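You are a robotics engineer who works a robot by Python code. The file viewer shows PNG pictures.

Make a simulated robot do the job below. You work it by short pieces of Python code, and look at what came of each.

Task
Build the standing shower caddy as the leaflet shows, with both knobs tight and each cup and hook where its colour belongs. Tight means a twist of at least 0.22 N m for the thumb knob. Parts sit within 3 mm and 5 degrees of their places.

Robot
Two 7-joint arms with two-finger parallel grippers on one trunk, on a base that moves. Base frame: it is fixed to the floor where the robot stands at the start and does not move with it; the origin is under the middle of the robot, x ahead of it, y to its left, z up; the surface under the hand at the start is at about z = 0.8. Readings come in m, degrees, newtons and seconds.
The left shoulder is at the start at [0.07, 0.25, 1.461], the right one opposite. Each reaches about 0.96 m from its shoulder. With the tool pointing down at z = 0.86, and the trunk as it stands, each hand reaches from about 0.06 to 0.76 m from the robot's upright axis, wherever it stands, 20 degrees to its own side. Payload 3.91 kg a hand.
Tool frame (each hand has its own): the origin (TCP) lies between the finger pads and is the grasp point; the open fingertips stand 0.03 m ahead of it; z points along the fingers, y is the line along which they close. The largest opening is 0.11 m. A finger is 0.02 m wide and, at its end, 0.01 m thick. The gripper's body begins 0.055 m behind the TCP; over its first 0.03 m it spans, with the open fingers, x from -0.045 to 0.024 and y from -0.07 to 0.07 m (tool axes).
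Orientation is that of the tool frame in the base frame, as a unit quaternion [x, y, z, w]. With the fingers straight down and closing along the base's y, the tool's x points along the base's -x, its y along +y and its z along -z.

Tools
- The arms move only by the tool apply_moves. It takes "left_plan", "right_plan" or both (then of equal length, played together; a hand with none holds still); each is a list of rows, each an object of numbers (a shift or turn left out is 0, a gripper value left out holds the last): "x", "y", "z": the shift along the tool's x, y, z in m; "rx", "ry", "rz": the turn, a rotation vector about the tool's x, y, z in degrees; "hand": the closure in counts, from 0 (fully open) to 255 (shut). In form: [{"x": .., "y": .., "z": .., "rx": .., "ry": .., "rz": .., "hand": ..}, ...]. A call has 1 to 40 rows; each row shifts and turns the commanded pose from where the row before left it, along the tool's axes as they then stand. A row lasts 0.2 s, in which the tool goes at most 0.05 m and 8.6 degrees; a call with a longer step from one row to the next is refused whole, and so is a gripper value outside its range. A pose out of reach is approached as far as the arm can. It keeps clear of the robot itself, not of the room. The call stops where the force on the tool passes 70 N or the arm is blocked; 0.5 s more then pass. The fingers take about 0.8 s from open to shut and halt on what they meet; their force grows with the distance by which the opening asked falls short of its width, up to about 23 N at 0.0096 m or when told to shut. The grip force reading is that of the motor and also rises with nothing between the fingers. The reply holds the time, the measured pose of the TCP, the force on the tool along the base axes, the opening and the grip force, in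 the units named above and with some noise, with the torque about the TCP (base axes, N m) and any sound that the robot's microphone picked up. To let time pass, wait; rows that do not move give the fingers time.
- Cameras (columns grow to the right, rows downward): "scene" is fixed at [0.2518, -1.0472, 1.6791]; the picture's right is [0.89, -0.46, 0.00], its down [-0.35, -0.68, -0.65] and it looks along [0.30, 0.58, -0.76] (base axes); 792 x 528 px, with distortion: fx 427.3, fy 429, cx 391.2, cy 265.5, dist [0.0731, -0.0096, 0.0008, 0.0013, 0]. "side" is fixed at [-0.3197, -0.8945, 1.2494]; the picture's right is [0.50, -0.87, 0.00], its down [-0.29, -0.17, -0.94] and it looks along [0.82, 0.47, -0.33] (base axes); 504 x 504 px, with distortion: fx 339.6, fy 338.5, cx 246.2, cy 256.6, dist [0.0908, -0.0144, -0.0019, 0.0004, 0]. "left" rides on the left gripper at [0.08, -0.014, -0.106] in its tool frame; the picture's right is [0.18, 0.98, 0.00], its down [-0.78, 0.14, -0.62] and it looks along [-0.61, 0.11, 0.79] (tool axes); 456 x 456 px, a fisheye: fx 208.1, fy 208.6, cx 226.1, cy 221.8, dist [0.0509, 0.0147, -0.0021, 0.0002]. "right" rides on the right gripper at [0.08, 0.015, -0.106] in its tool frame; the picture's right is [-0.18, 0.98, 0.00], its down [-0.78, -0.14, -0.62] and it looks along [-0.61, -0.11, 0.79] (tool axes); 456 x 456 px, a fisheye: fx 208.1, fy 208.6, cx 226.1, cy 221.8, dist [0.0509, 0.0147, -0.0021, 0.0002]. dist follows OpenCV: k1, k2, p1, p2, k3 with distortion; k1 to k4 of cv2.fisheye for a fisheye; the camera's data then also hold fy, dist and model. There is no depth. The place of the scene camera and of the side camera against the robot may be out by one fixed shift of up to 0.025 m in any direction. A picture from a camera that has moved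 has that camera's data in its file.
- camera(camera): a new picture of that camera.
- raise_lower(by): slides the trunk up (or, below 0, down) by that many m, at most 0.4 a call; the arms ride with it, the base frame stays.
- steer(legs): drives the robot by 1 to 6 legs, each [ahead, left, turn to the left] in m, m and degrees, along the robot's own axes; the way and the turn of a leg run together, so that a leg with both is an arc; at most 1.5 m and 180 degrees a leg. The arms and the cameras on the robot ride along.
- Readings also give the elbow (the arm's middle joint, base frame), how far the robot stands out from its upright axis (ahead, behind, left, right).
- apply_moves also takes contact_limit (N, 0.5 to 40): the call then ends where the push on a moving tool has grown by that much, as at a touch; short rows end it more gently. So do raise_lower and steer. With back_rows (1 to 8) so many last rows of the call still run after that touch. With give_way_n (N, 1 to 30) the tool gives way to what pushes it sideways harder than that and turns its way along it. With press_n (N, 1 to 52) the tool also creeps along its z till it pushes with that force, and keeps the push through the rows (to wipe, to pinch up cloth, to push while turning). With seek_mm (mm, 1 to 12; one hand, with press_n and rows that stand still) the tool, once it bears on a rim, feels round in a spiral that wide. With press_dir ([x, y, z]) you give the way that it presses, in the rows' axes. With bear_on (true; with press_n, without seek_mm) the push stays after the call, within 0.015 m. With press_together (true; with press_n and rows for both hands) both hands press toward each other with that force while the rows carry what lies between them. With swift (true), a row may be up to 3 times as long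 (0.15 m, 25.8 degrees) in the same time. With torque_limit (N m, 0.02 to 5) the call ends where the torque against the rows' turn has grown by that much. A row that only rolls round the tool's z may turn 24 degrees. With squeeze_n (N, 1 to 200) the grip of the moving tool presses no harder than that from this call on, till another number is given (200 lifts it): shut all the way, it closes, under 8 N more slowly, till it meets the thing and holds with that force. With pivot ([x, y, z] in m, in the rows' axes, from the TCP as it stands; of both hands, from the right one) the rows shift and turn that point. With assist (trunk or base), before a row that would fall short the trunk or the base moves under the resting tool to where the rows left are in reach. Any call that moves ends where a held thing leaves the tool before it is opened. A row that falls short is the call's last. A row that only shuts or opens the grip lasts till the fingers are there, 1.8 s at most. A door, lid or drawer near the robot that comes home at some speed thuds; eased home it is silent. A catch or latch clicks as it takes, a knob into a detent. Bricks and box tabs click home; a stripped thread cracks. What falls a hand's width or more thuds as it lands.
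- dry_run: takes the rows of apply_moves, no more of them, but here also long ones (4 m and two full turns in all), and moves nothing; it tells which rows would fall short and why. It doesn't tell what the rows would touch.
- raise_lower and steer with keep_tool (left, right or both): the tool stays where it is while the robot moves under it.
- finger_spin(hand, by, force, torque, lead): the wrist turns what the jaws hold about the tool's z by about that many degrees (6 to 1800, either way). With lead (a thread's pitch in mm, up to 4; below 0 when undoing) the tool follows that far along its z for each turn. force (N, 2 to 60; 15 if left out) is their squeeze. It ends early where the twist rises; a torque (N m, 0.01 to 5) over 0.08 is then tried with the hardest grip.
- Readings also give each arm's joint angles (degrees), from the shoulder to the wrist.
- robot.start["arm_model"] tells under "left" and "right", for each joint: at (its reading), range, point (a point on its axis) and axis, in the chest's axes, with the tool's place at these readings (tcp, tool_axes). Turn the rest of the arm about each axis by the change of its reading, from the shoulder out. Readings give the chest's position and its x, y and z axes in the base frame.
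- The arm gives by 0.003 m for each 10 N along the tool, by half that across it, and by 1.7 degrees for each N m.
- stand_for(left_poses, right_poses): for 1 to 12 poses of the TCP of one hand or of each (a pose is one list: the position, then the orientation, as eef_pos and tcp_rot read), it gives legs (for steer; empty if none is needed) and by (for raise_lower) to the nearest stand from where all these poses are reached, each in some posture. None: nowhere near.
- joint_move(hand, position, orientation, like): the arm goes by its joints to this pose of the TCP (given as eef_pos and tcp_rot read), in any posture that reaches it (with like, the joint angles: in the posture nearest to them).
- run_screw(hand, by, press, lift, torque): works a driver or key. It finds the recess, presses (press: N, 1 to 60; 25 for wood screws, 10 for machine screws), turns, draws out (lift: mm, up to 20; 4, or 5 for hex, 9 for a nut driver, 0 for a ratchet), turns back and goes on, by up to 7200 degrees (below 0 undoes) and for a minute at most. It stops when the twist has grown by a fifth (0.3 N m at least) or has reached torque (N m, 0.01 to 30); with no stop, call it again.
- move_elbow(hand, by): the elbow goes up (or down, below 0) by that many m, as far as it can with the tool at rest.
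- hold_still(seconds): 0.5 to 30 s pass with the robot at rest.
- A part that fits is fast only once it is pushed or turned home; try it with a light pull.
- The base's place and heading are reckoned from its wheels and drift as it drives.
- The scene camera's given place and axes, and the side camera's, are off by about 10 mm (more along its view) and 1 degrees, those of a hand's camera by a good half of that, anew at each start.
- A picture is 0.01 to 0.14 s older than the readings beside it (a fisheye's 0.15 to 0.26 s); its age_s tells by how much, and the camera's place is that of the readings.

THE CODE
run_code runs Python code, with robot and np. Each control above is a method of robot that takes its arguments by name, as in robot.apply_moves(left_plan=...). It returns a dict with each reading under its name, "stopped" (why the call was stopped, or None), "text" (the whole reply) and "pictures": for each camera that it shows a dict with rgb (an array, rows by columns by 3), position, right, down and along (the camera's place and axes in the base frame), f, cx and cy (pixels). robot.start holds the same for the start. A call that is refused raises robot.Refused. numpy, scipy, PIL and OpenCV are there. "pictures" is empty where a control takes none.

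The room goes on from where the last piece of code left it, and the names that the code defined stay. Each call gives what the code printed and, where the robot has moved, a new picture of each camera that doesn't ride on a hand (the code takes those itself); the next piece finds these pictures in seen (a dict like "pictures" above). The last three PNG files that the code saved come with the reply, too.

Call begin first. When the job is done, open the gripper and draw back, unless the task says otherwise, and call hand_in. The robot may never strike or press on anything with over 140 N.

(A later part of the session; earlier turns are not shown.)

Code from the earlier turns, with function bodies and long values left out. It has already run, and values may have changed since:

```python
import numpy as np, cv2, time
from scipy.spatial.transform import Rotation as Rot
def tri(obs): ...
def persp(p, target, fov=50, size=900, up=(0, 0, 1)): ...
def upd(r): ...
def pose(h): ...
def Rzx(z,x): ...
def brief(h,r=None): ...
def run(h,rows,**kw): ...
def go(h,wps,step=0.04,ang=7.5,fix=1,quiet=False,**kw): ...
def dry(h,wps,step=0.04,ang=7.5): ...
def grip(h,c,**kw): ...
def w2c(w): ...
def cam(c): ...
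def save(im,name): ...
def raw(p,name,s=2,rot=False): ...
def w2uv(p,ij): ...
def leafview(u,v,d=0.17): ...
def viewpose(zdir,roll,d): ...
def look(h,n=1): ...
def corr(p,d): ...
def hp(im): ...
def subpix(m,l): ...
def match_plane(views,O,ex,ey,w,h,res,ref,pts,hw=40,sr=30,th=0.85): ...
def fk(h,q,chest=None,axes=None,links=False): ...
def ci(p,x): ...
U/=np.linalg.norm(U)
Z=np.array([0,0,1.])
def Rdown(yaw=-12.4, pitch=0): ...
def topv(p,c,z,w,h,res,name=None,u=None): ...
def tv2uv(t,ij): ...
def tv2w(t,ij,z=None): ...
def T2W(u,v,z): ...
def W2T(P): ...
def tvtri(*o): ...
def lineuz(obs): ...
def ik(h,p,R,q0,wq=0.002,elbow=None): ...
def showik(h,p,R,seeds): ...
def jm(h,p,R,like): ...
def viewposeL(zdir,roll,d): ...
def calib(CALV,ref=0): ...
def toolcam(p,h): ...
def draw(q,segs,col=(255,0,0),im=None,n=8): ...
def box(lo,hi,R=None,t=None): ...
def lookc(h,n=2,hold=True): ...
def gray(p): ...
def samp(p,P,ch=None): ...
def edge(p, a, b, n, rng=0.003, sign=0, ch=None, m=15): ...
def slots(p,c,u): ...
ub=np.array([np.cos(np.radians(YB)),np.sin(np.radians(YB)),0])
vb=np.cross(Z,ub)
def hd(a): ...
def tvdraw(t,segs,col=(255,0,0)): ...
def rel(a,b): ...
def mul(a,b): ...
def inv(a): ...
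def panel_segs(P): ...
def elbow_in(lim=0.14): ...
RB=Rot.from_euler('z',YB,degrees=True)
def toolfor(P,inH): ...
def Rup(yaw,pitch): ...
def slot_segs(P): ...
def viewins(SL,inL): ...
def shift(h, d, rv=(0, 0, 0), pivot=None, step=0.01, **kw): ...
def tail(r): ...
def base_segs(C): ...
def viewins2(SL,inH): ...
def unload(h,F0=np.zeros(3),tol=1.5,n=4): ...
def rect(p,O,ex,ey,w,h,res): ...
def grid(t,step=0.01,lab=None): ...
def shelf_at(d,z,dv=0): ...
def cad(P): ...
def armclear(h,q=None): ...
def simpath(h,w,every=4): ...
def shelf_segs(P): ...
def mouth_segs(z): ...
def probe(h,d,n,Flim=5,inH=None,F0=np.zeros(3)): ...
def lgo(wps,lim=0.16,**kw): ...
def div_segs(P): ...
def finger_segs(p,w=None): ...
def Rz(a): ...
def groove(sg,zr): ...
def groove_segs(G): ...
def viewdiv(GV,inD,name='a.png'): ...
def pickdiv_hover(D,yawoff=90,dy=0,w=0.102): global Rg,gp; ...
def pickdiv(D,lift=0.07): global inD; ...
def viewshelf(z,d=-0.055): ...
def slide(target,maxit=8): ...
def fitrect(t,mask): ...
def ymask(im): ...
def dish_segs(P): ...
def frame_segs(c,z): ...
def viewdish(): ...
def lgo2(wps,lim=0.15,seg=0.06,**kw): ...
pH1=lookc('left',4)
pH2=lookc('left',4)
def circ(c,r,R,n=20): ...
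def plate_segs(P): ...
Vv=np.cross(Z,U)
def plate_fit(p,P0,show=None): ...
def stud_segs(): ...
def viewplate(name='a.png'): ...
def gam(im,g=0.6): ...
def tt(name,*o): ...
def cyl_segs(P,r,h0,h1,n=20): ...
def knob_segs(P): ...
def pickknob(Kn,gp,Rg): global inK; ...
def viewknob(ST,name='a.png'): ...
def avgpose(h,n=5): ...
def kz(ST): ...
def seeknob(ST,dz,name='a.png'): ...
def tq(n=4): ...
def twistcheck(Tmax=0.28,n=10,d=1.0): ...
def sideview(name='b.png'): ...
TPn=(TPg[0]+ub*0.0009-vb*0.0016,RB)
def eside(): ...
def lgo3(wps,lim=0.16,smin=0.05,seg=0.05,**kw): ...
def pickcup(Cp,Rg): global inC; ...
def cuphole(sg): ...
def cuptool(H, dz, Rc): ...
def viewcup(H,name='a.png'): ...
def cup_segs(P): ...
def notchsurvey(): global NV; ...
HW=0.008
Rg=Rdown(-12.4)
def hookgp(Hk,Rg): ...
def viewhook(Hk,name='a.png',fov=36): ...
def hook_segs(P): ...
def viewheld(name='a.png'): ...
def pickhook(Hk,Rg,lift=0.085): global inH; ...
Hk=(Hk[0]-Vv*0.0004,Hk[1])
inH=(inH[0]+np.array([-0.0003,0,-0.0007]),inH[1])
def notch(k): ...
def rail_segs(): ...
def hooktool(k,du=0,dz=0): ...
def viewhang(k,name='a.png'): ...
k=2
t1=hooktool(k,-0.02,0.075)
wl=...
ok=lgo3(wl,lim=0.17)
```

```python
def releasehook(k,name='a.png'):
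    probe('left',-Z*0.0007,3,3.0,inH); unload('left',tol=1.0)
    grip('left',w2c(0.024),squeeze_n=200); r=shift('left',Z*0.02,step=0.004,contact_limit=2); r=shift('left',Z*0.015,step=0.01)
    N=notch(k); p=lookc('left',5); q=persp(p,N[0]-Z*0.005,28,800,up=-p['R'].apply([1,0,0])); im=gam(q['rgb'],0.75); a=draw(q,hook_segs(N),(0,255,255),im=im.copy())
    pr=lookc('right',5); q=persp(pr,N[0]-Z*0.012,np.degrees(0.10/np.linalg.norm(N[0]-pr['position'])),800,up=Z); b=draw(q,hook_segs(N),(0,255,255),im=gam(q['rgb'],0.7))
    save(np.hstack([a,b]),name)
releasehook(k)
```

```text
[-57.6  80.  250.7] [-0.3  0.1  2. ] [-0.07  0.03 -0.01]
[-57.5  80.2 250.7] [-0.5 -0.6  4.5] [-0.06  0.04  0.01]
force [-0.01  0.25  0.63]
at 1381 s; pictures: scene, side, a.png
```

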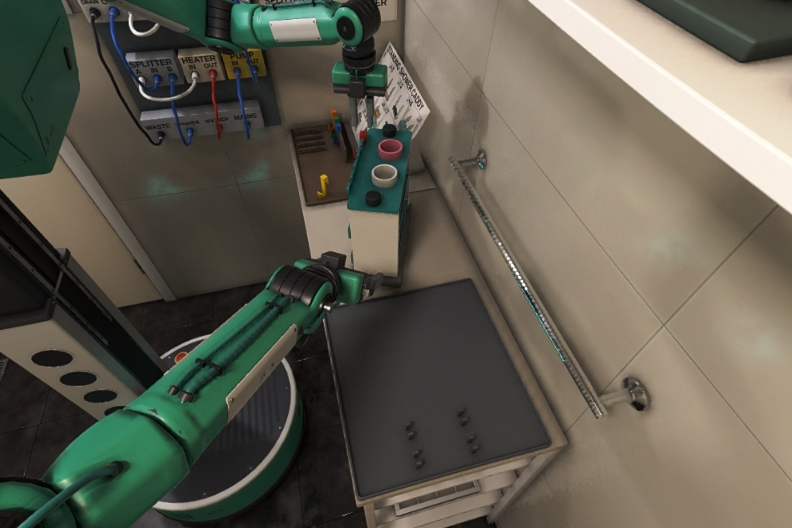

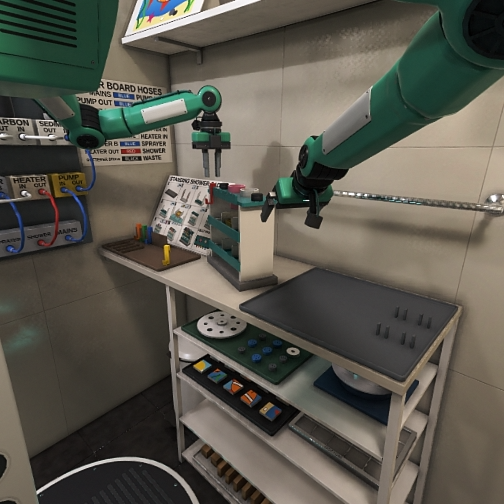

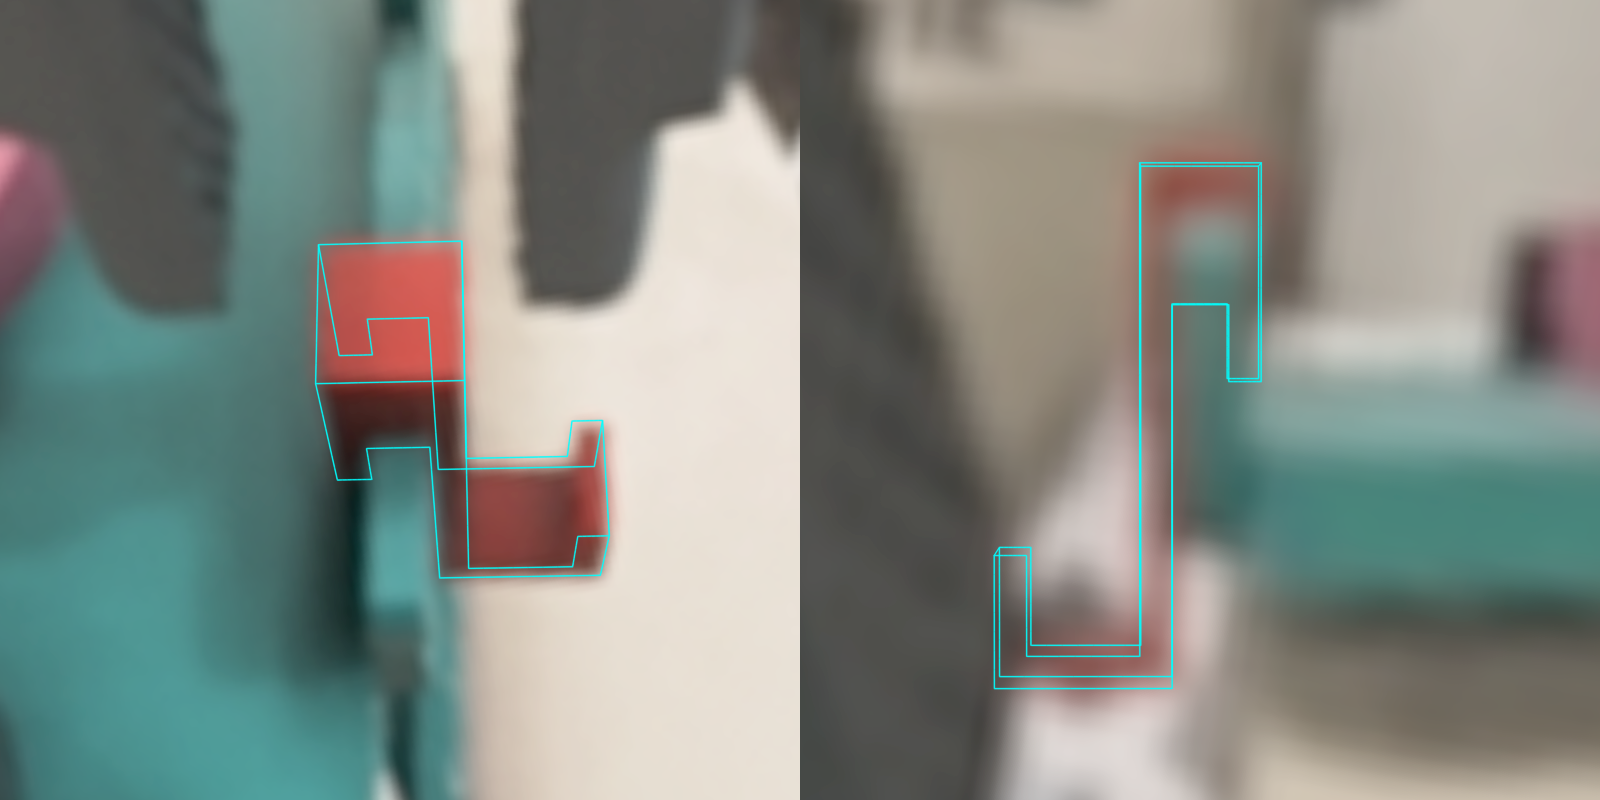

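```python
Hk=(T2W(0.5402,0.0484,0.8542),Rz(16.6)); Rg=Rdown(-73.4); gp=hookgp(Hk,Rg)
wl=[(T2W(0.66,-0.06,1.155),Rdown(-80,3)),(T2W(0.68,0.06,1.14),Rdown(-40,8)),(T2W(0.66,0.09,1.02),Rdown(-40,4)),(T2W(0.57,0.08,0.96),Rdown(-60)),(gp+Z*0.035,Rg)]
ok=lgo3(wl,lim=0.16)
grip('left',w2c(0.028))
p,q=viewhook(Hk)
```

```text
in [0.34 0.18 1.24] 0.19 -> [0.34 0.15 1.23] 0.17
in [0.33 0.17 1.22] 0.17 -> [0.32 0.14 1.21] 0.14
in [0.26 0.16 1.17] 0.15 -> [0.25 0.13 1.15] 0.12
L [0.5401 0.0466 0.9232] [9.9, 26.8, -19.7, 88.1, 28.2, -88.8, -44.3] [0.183 0.142 1.136] 0.157
at 1396 s; pictures: scene, side, a.png
```

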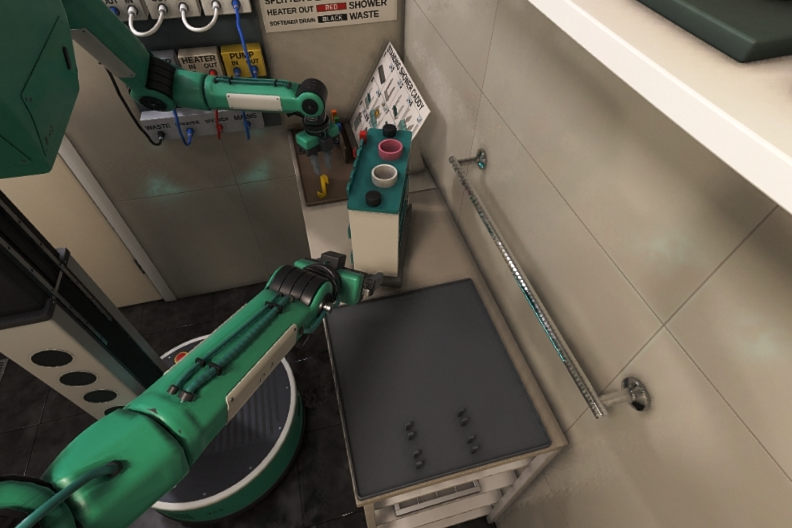

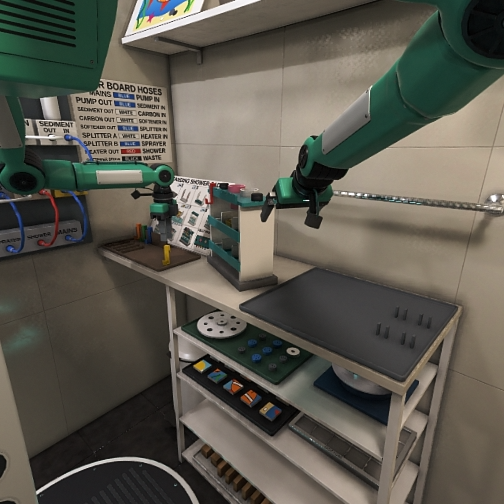

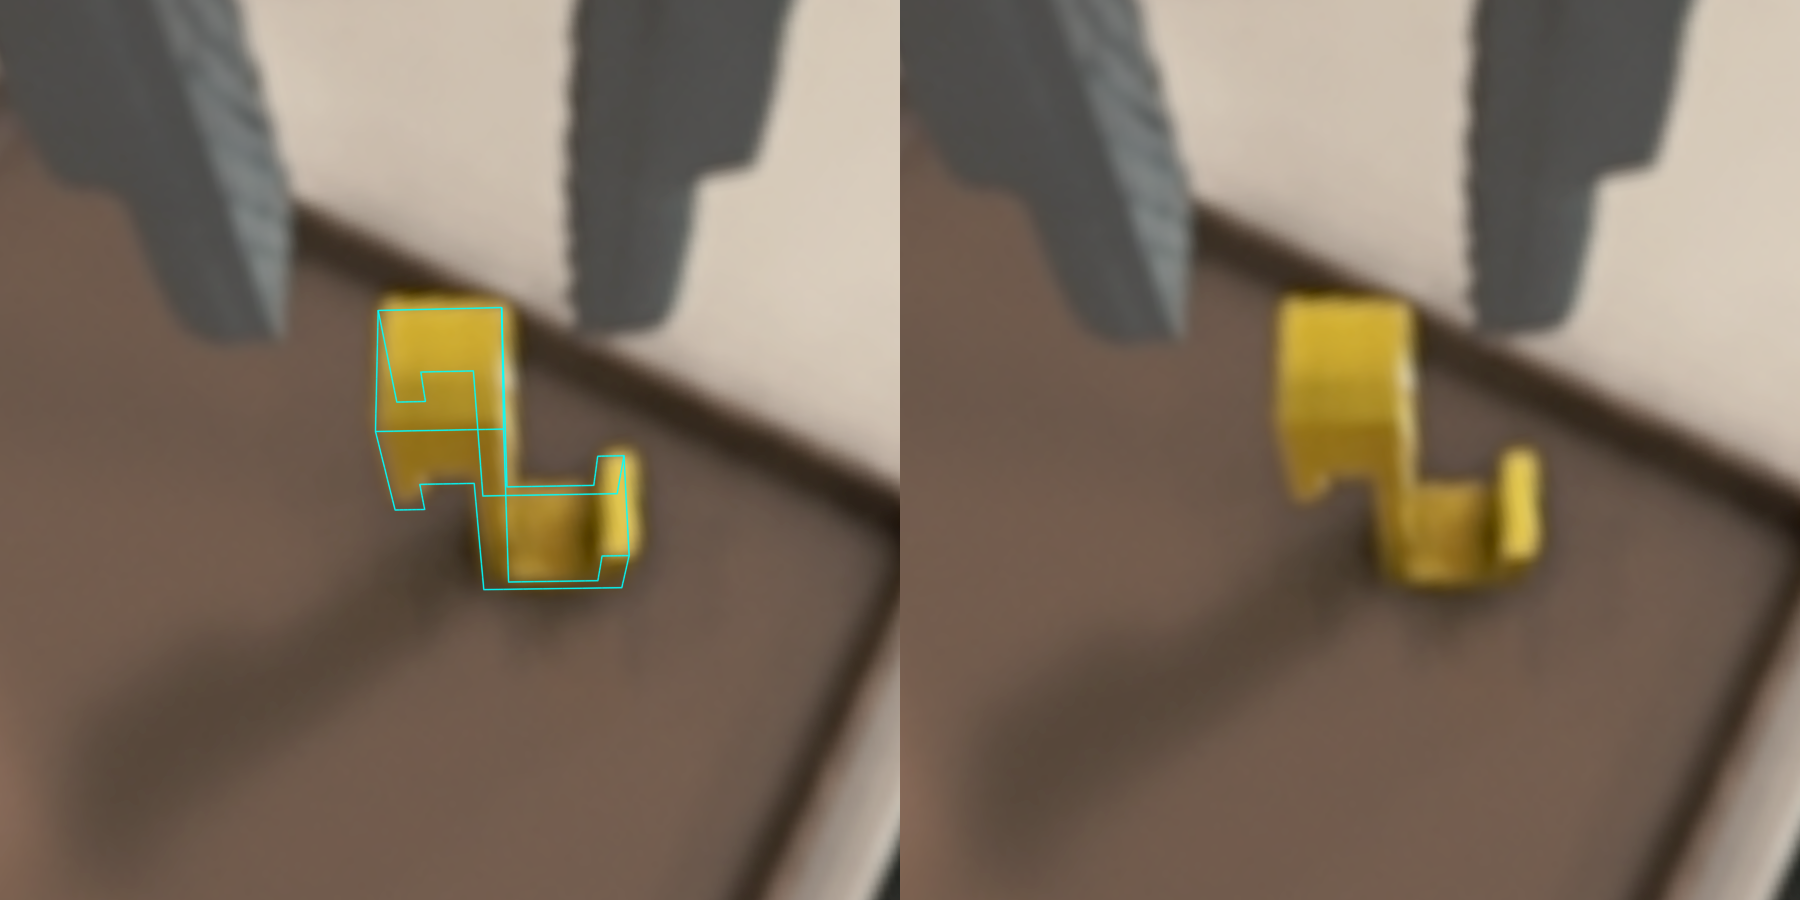

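```python
Hk=(Hk[0]+Hk[1].apply([-0.0007,-0.0009,0]),Hk[1])
print(pickhook(Hk,Rg))
```

```text
left t 1397.8 pos [ 0.5392 -0.0705  0.9078] z [ 0.007 -0.    -1.   ] x [-0.287  0.958 -0.002] F [0.2, -0.8, 0.1] T [0.04, -0.03, -0.01] w 0.0283 gf 0.1 stopped None
left t 1400.9 pos [ 0.5396 -0.0713  0.887 ] z [ 0.001 -0.008 -1.   ] x [-0.285  0.958 -0.008] F [0.7, 0.7, -0.6] T [-0.01, -0.03, 0.0] w 0.0283 gf 0.1 stopped None
left t 1402.0 pos [ 0.5393 -0.0714  0.8869] z [-0.001 -0.004 -1.   ] x [-0.285  0.958 -0.004] F [-0.3, 0.8, -1.4] T [0.04, -0.02, -0.01] w 0.0144 gf 13.0 stopped None
[ 0.0019 -0.0011  0.0338] [-127.2646 -127.2667    0.4426]
left t 1405.5 pos [ 0.5399 -0.0707  0.973 ] z [-0.004 -0.005 -1.   ] x [-0.288  0.958 -0.004] F [-0.3, 0.5, 0.8] T [-0.02, 0.0, 0.05] w 0.0143 gf 13.0 stopped None
True
at 1406 s; pictures: scene, side, a.png
```

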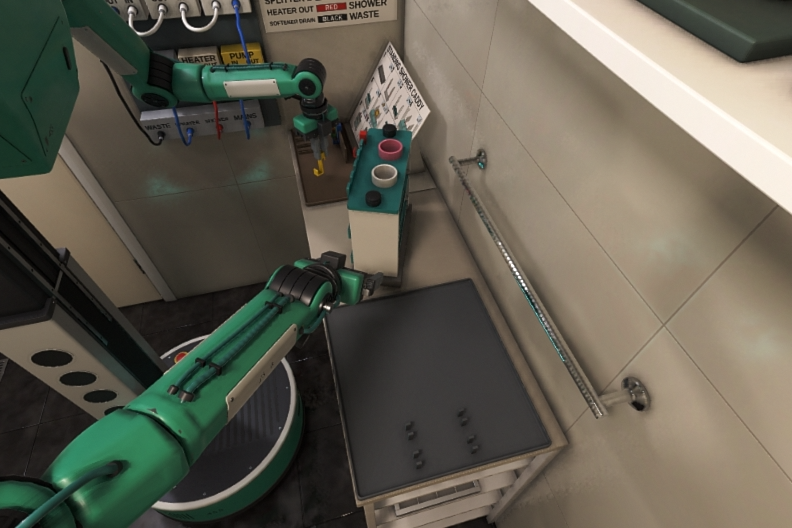

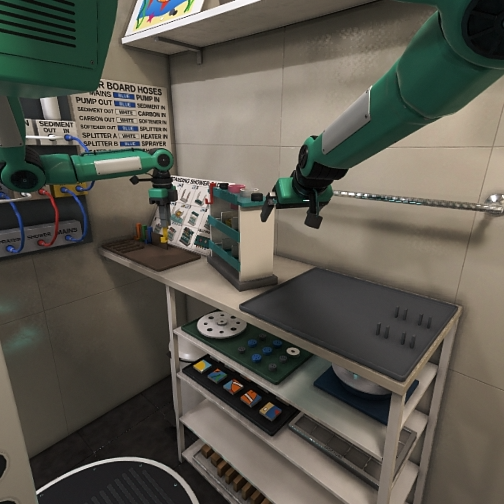

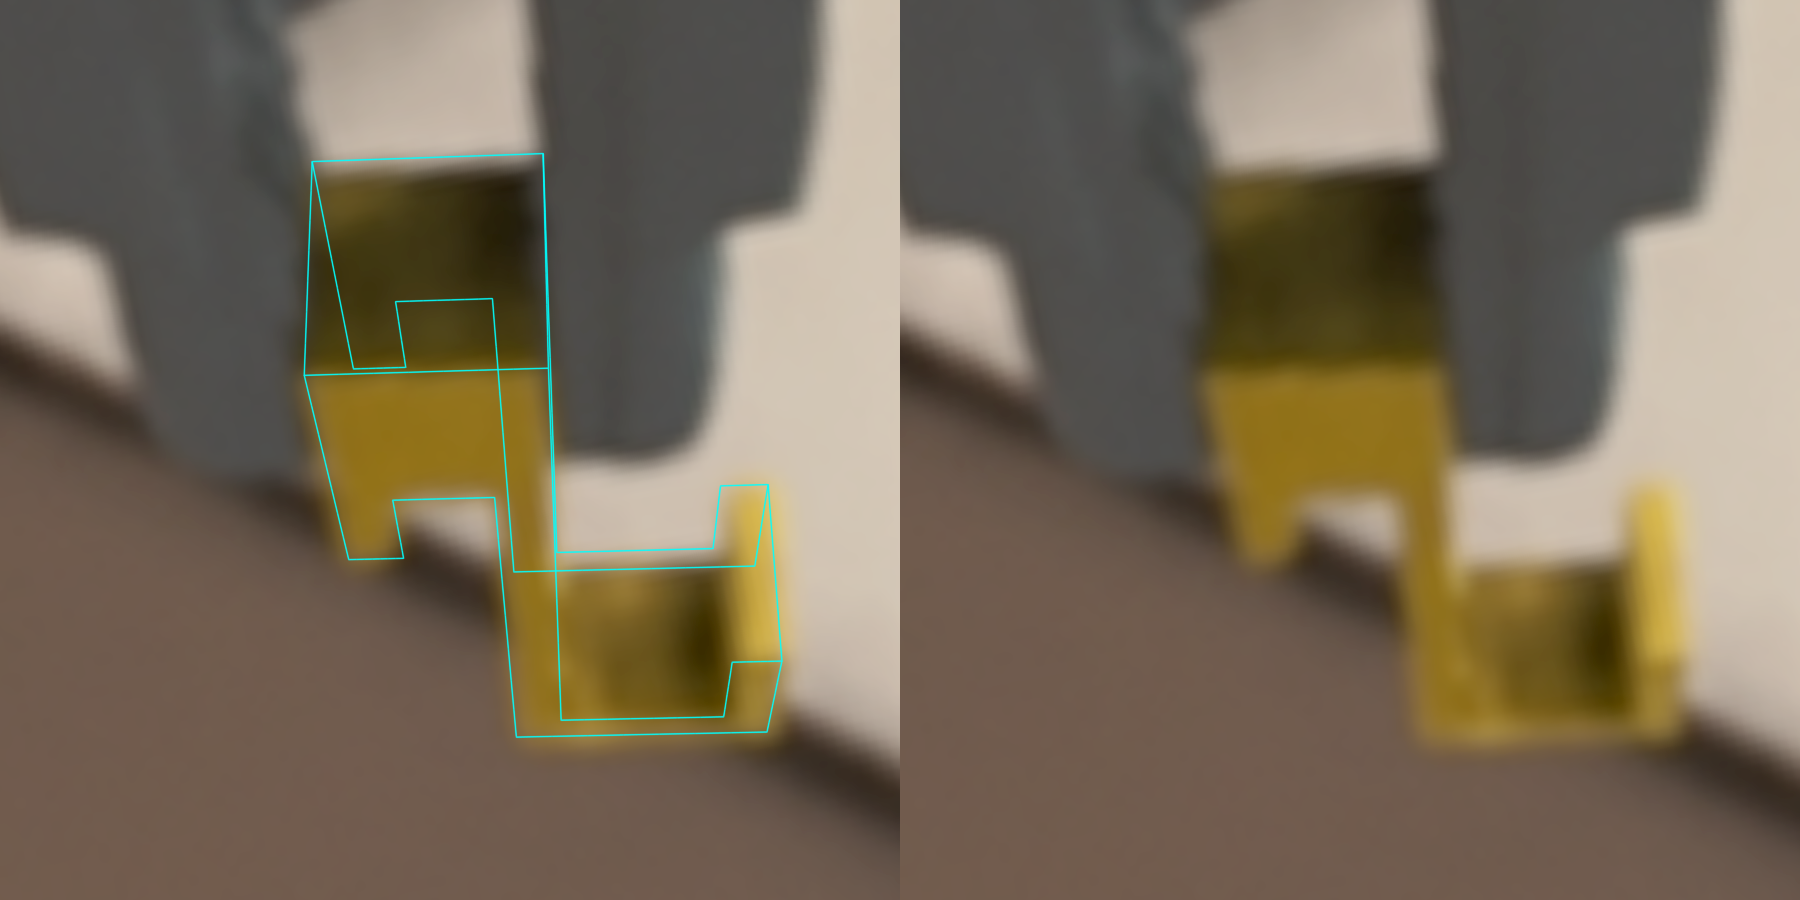

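```python
inH=(inH[0]+np.array([0.0005,0,0]),inH[1])
k=0; t1=hooktool(k,-0.03,0.08)
wl=[(T2W(0.58,0.09,0.99),Rdown(-50)),(T2W(0.65,0.09,1.03),Rdown(-30,5)),(T2W(0.68,0.06,1.19),Rdown(-25,12)),(T2W(0.63,-0.07,1.195),Rdown(-45,5)),t1,hooktool(k,-0.02,0.024)]
ok=lgo3(wl,lim=0.17)
if ok:
    go('left',[hooktool(k,0.0002,0.022)],step=0.004,contact_limit=2)
rr=viewhang(k)
```

```text
in [0.36 0.17 1.27] 0.23 -> [0.36 0.15 1.24] 0.21
in [0.38 0.18 1.29] 0.25 -> [0.37 0.16 1.27] 0.24
L [ 0.5877 -0.1629  1.1305] [53.2, 29.7, -66.4, 99.5, 59.4, -97.4, -51.6] [0.391 0.154 1.283] 0.252
left t 1425.6 pos [ 0.5556 -0.2969  1.1296] z [-0.004  0.003 -1.   ] x [0.57  0.822 0.   ] F [0.2, -0.1, -0.7] T [-0.06, 0.0, 0.0] w 0.0143 gf 13.1 stopped None
hook [ 0.6 -0.4 22.5] [0.2 0.1 0.1]
at 1427 s; pictures: scene, side, a.png
```

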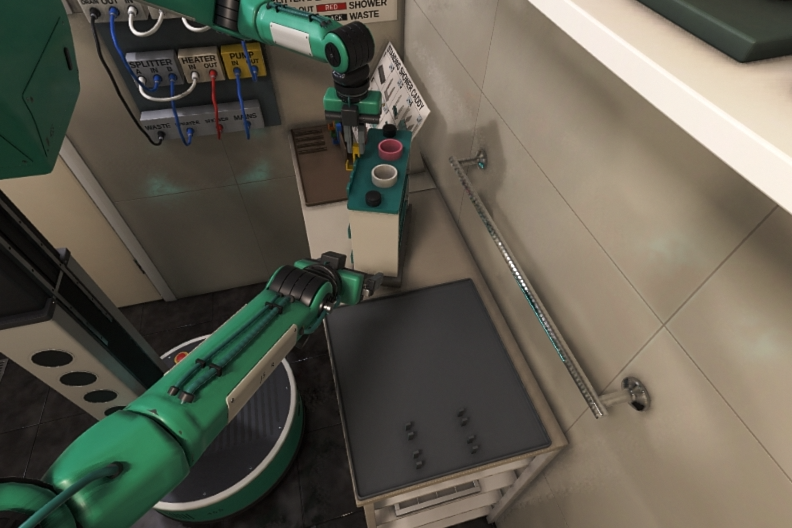

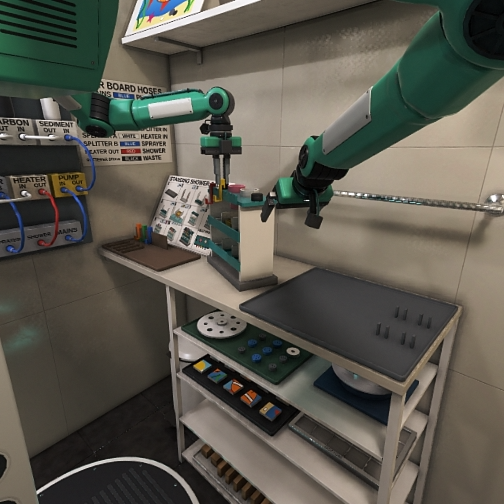

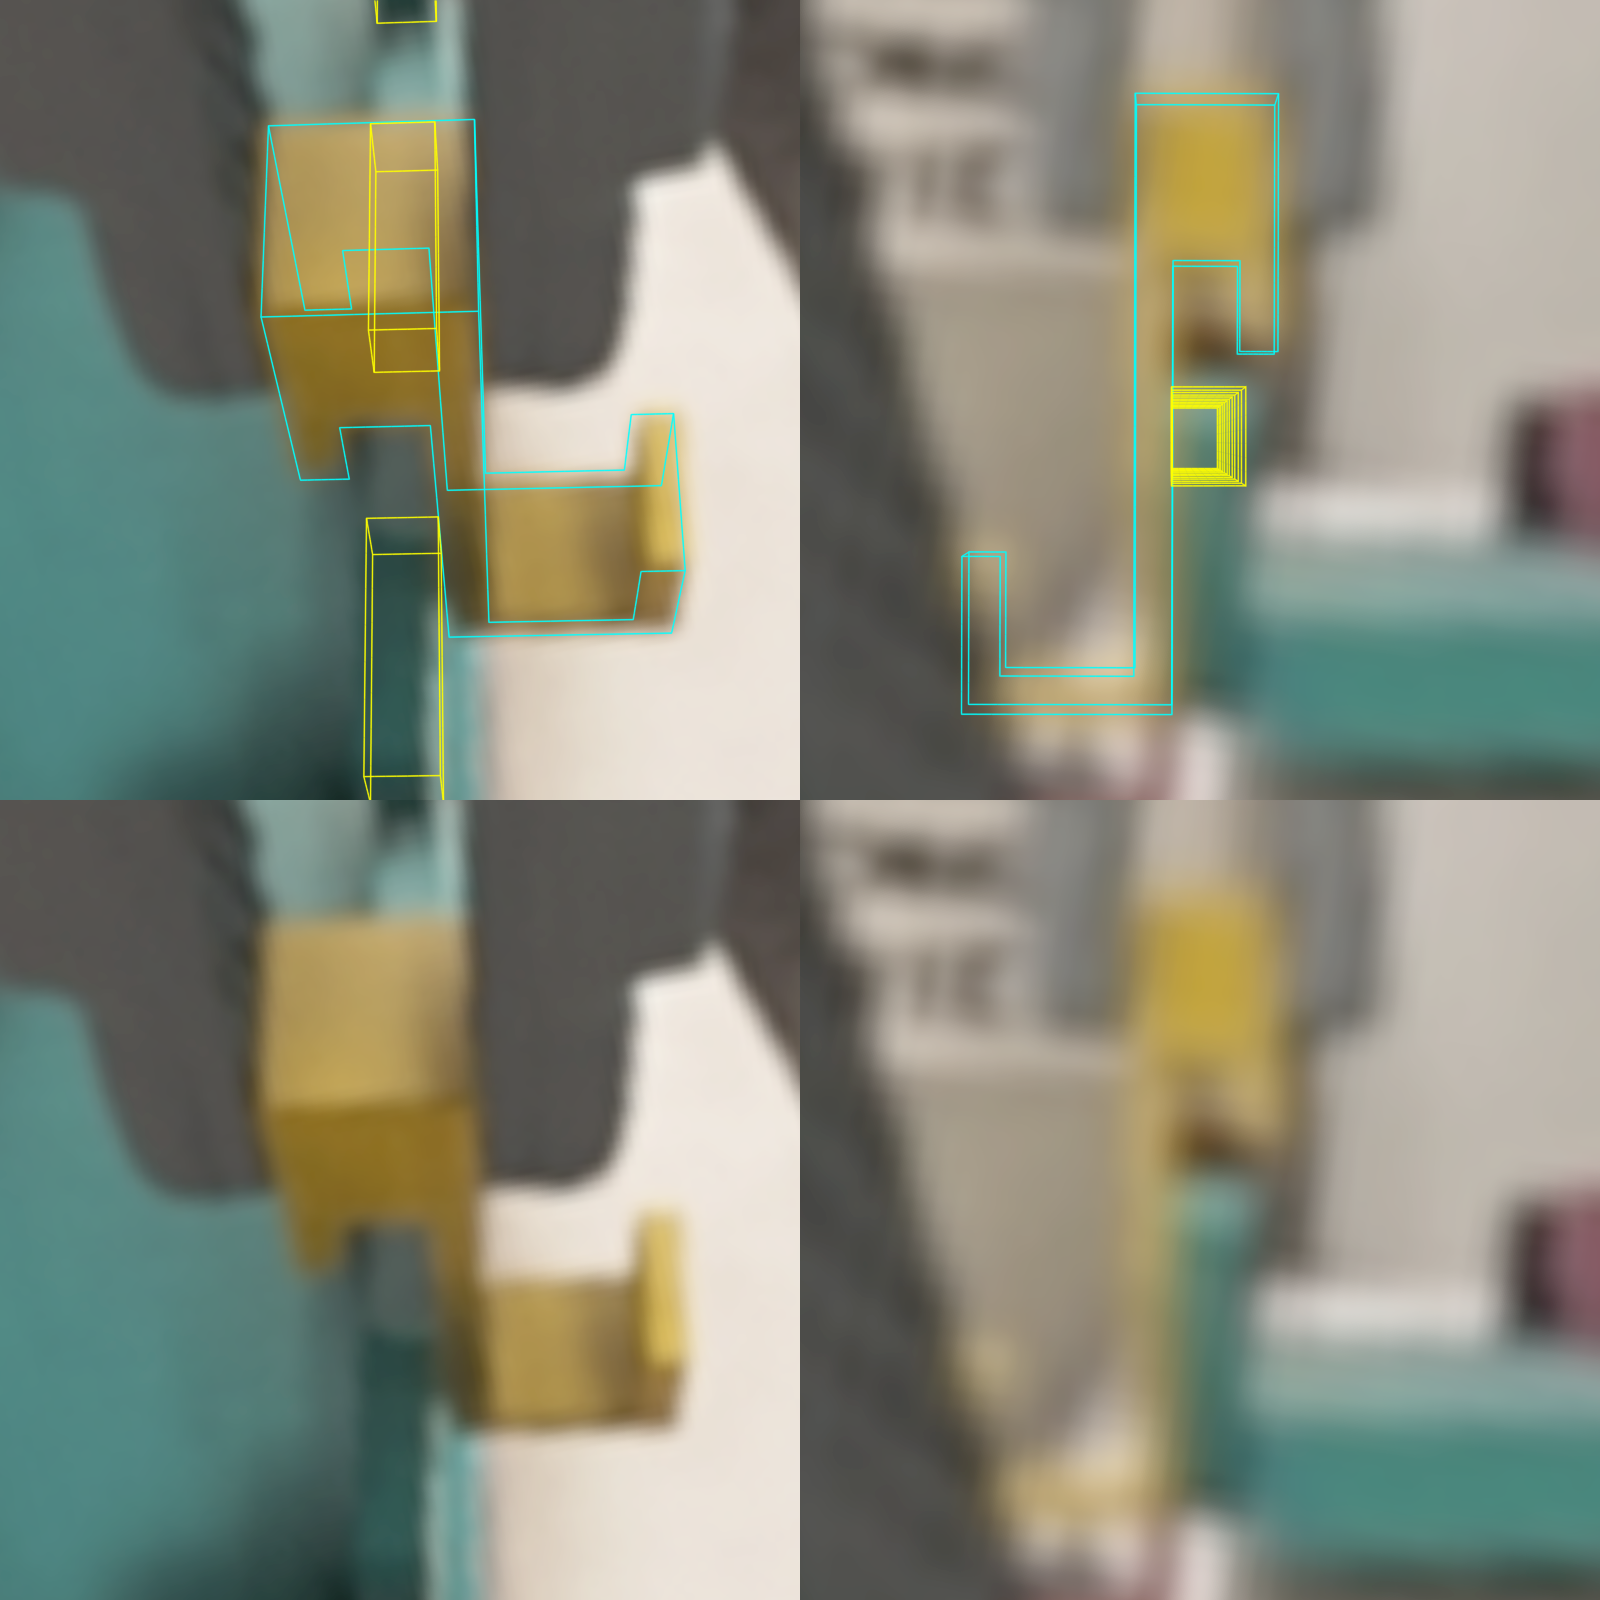

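```python
def lowerhook(k):
    r=shift('left',-Z*0.027,step=0.0015,contact_limit=2); brief('left')
    F=RB.inv().apply(upd(robot.hold_still(seconds=0.5))['left_mean force'])
    rr=rel(notch(k),mul(pose('left'),inH)); print(F,(rr[0]*1000).round(1))
    if rr[0][2]<0.0022: releasehook(k); return True
    viewhang(k); return False
shift('left',vb*0.0007)
print(lowerhook(k))
```

```text
STOPPED: stopped in row 16 (left hand): the force on the tool changed by as much as was asked; the commanded pose now lies on the row's line, as far along as the tool got
left t 1430.8 pos [ 0.5562 -0.2967  1.1079] z [-0.002 -0.005 -1.   ] x [ 0.571  0.821 -0.005] F [-1.5, 0.0, -0.4] T [0.02, 0.03, -0.04] w 0.0143 gf 11.9 stopped stopped in row 16 (left hand): the force on the tool changed by as much as was asked; the commanded pose now lies on the row's line, as far along as the tool got
[-0.8804 -0.6606 -0.4   ] [0.9 0.6 1.1]
[-56.3  -0.5 251. ] [-1.1 -1.1  1.8] [-0.03  0.06  0.  ]
[-56.3  -0.5 251. ] [-1.3 -1.4  1.8] [-0.01  0.05 -0.01]
[-56.2  -0.5 251. ] [-1.1 -0.7  4.2] [-0.01  0.09 -0.04]
force [ 0.01  0.2  -0.66]
True
at 1440 s; pictures: scene, side, a.png
```

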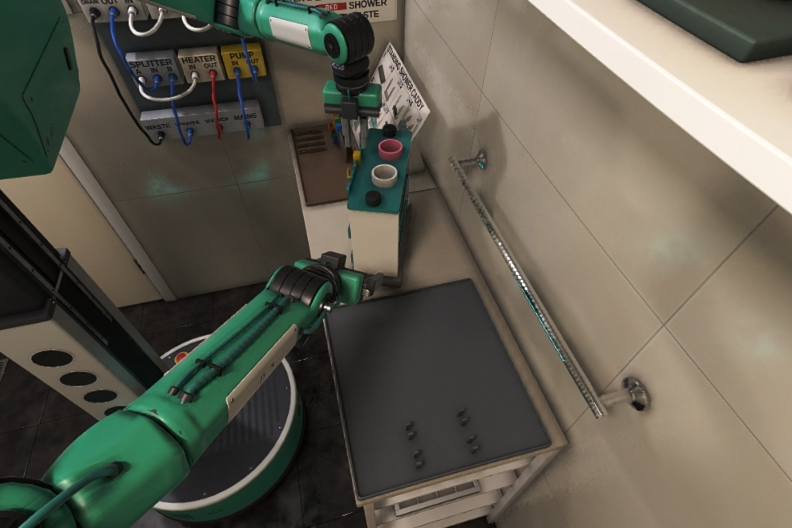

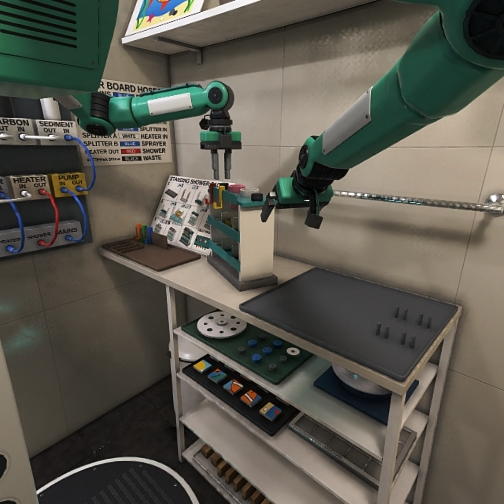

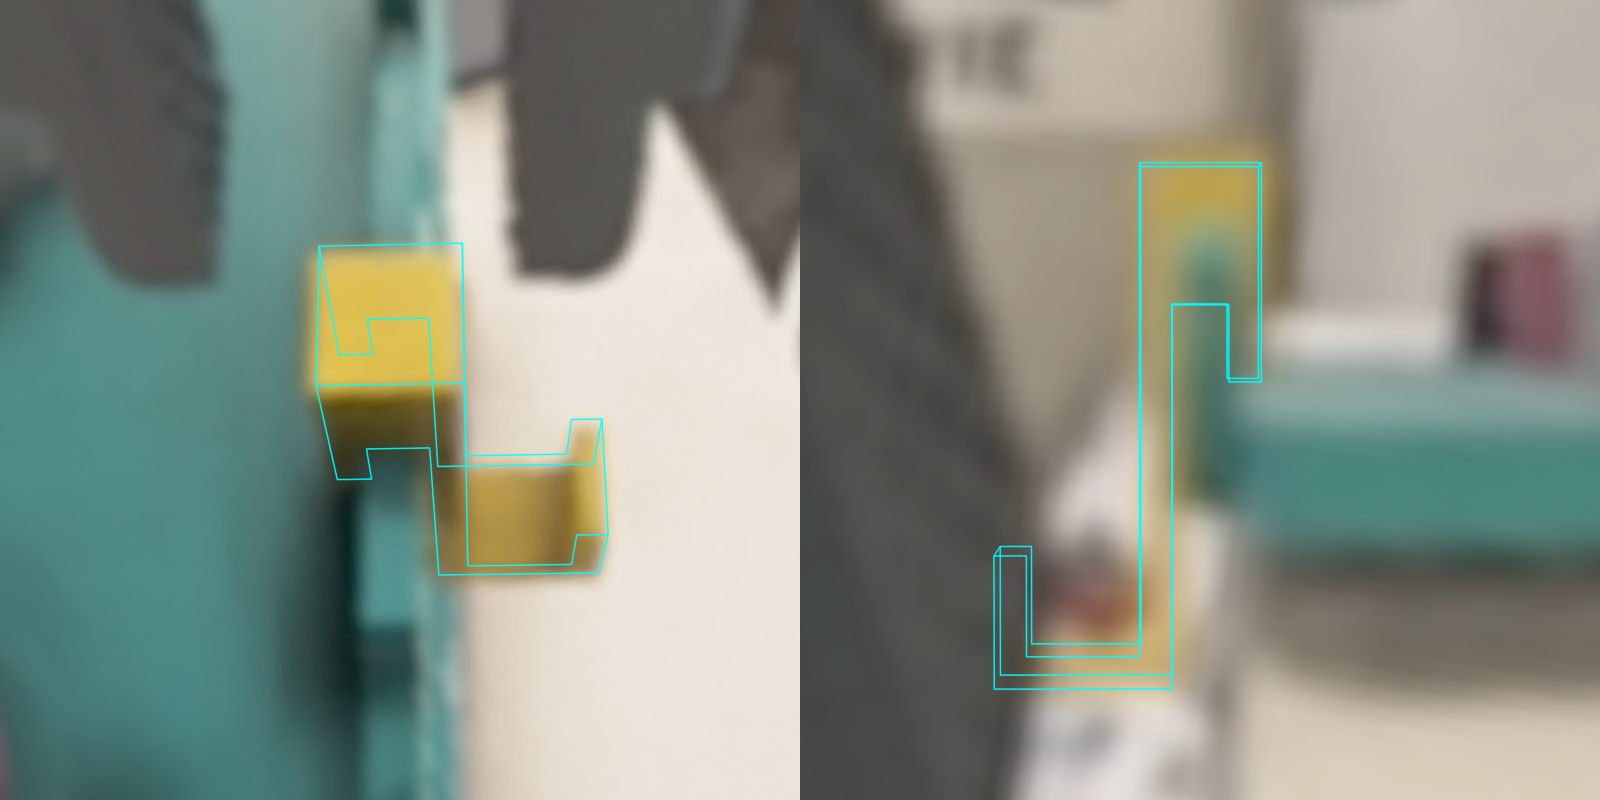

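```python
HR3={'orange':(T2W(0.630,0.373,0.8625),Rz(-12.4)),'green':(T2W(0.630,0.3305,0.8625),Rz(-12.4)),'blue':(T2W(0.630,0.289,0.8625),Rz(-12.4))}
ims=[]
for p in (pH1,pH2):
    q=persp(p,T2W(0.625,0.33,0.85),56,1500,up=U); im=gam(q['rgb'],0.7)
    for H_ in HR3.values(): im=draw(q,hook_segs(H_),(0,255,255),im=im)
    ims.append(im[400:1150])
save(np.vstack(ims),'a.png')
```

```text
at 1440 s; pictures: a.png
```

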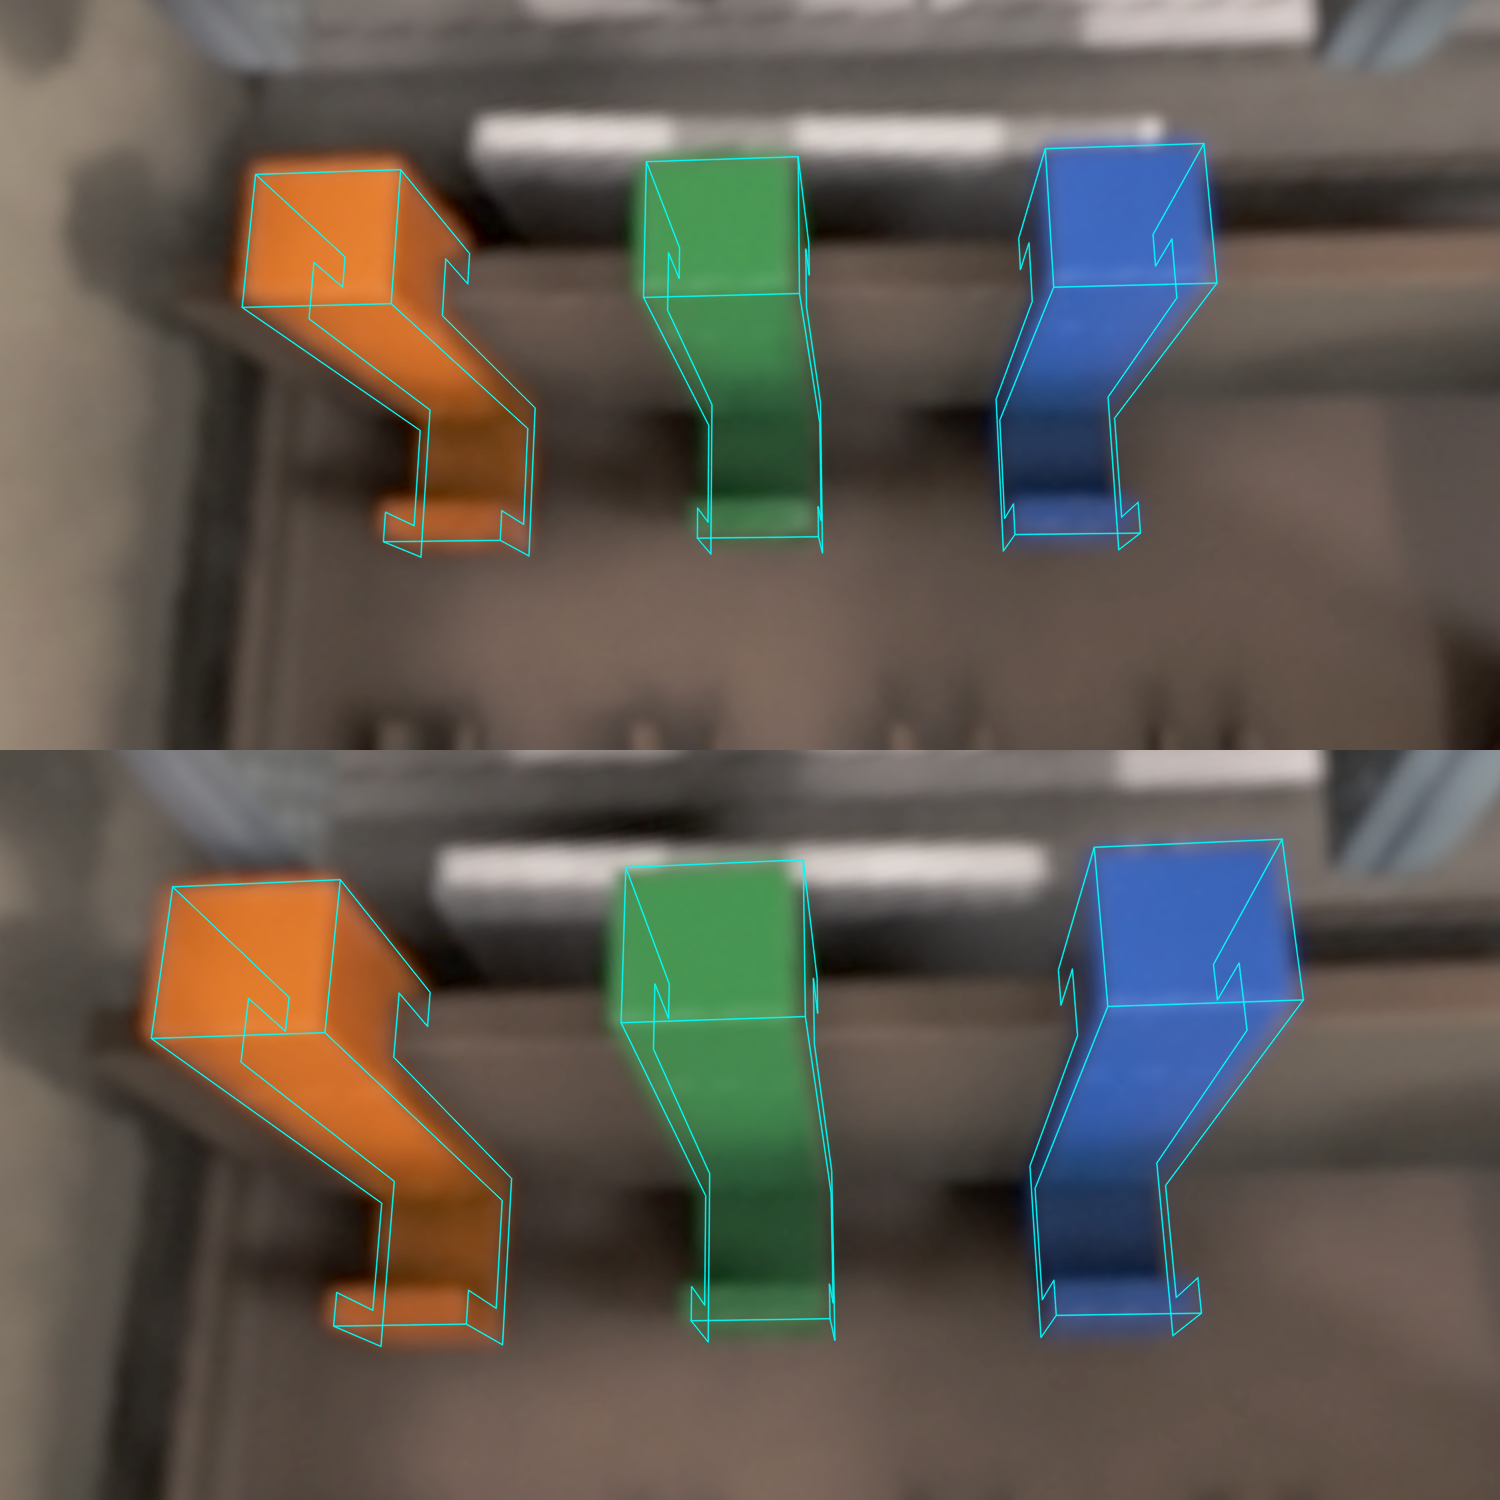

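```python
HR3={'orange':(T2W(0.6305,0.3735,0.863),Rz(-12.4)),'green':(T2W(0.6303,0.3315,0.863),Rz(-12.4)),'blue':(T2W(0.630,0.2895,0.863),Rz(-12.4))}
Rg=Rdown(77.6,20); Hk=HR3['blue']; gp=hookgp(Hk,Rg); go_=hookgp(HR3['orange'],Rg)
wl=[(T2W(0.65,-0.08,1.155),Rdown(-70,3)),(T2W(0.68,0.06,1.14),Rdown(-20,10)),(T2W(0.66,0.11,1.02),Rdown(10,10)),(T2W(0.62,0.20,0.96),Rdown(50,15)),(gp+Z*0.035,Rg)]
dry('left',wl+[(go_+Z*0.035,Rg),(go_,Rg)])
ok=lgo3(wl,lim=0.16,smin=0.03)
grip('left',w2c(0.028))
p,q=viewhook(Hk)
```

```text
every row is in reach
in [0.38 0.16 1.29] 0.24 -> [0.38 0.15 1.26] 0.22
in [0.37 0.16 1.26] 0.21 -> [0.36 0.14 1.24] 0.19
in [0.34 0.17 1.24] 0.2 -> [0.34 0.15 1.22] 0.18
in [0.31 0.17 1.22] 0.17 -> [0.31 0.15 1.2 ] 0.15
L [0.6319 0.2805 0.9304] [24.8, 20.8, 5.1, 57.6, -2.7, -80.3, 77.1] [0.274 0.116 1.158] 0.057
at 1458 s; pictures: scene, side, a.png
```

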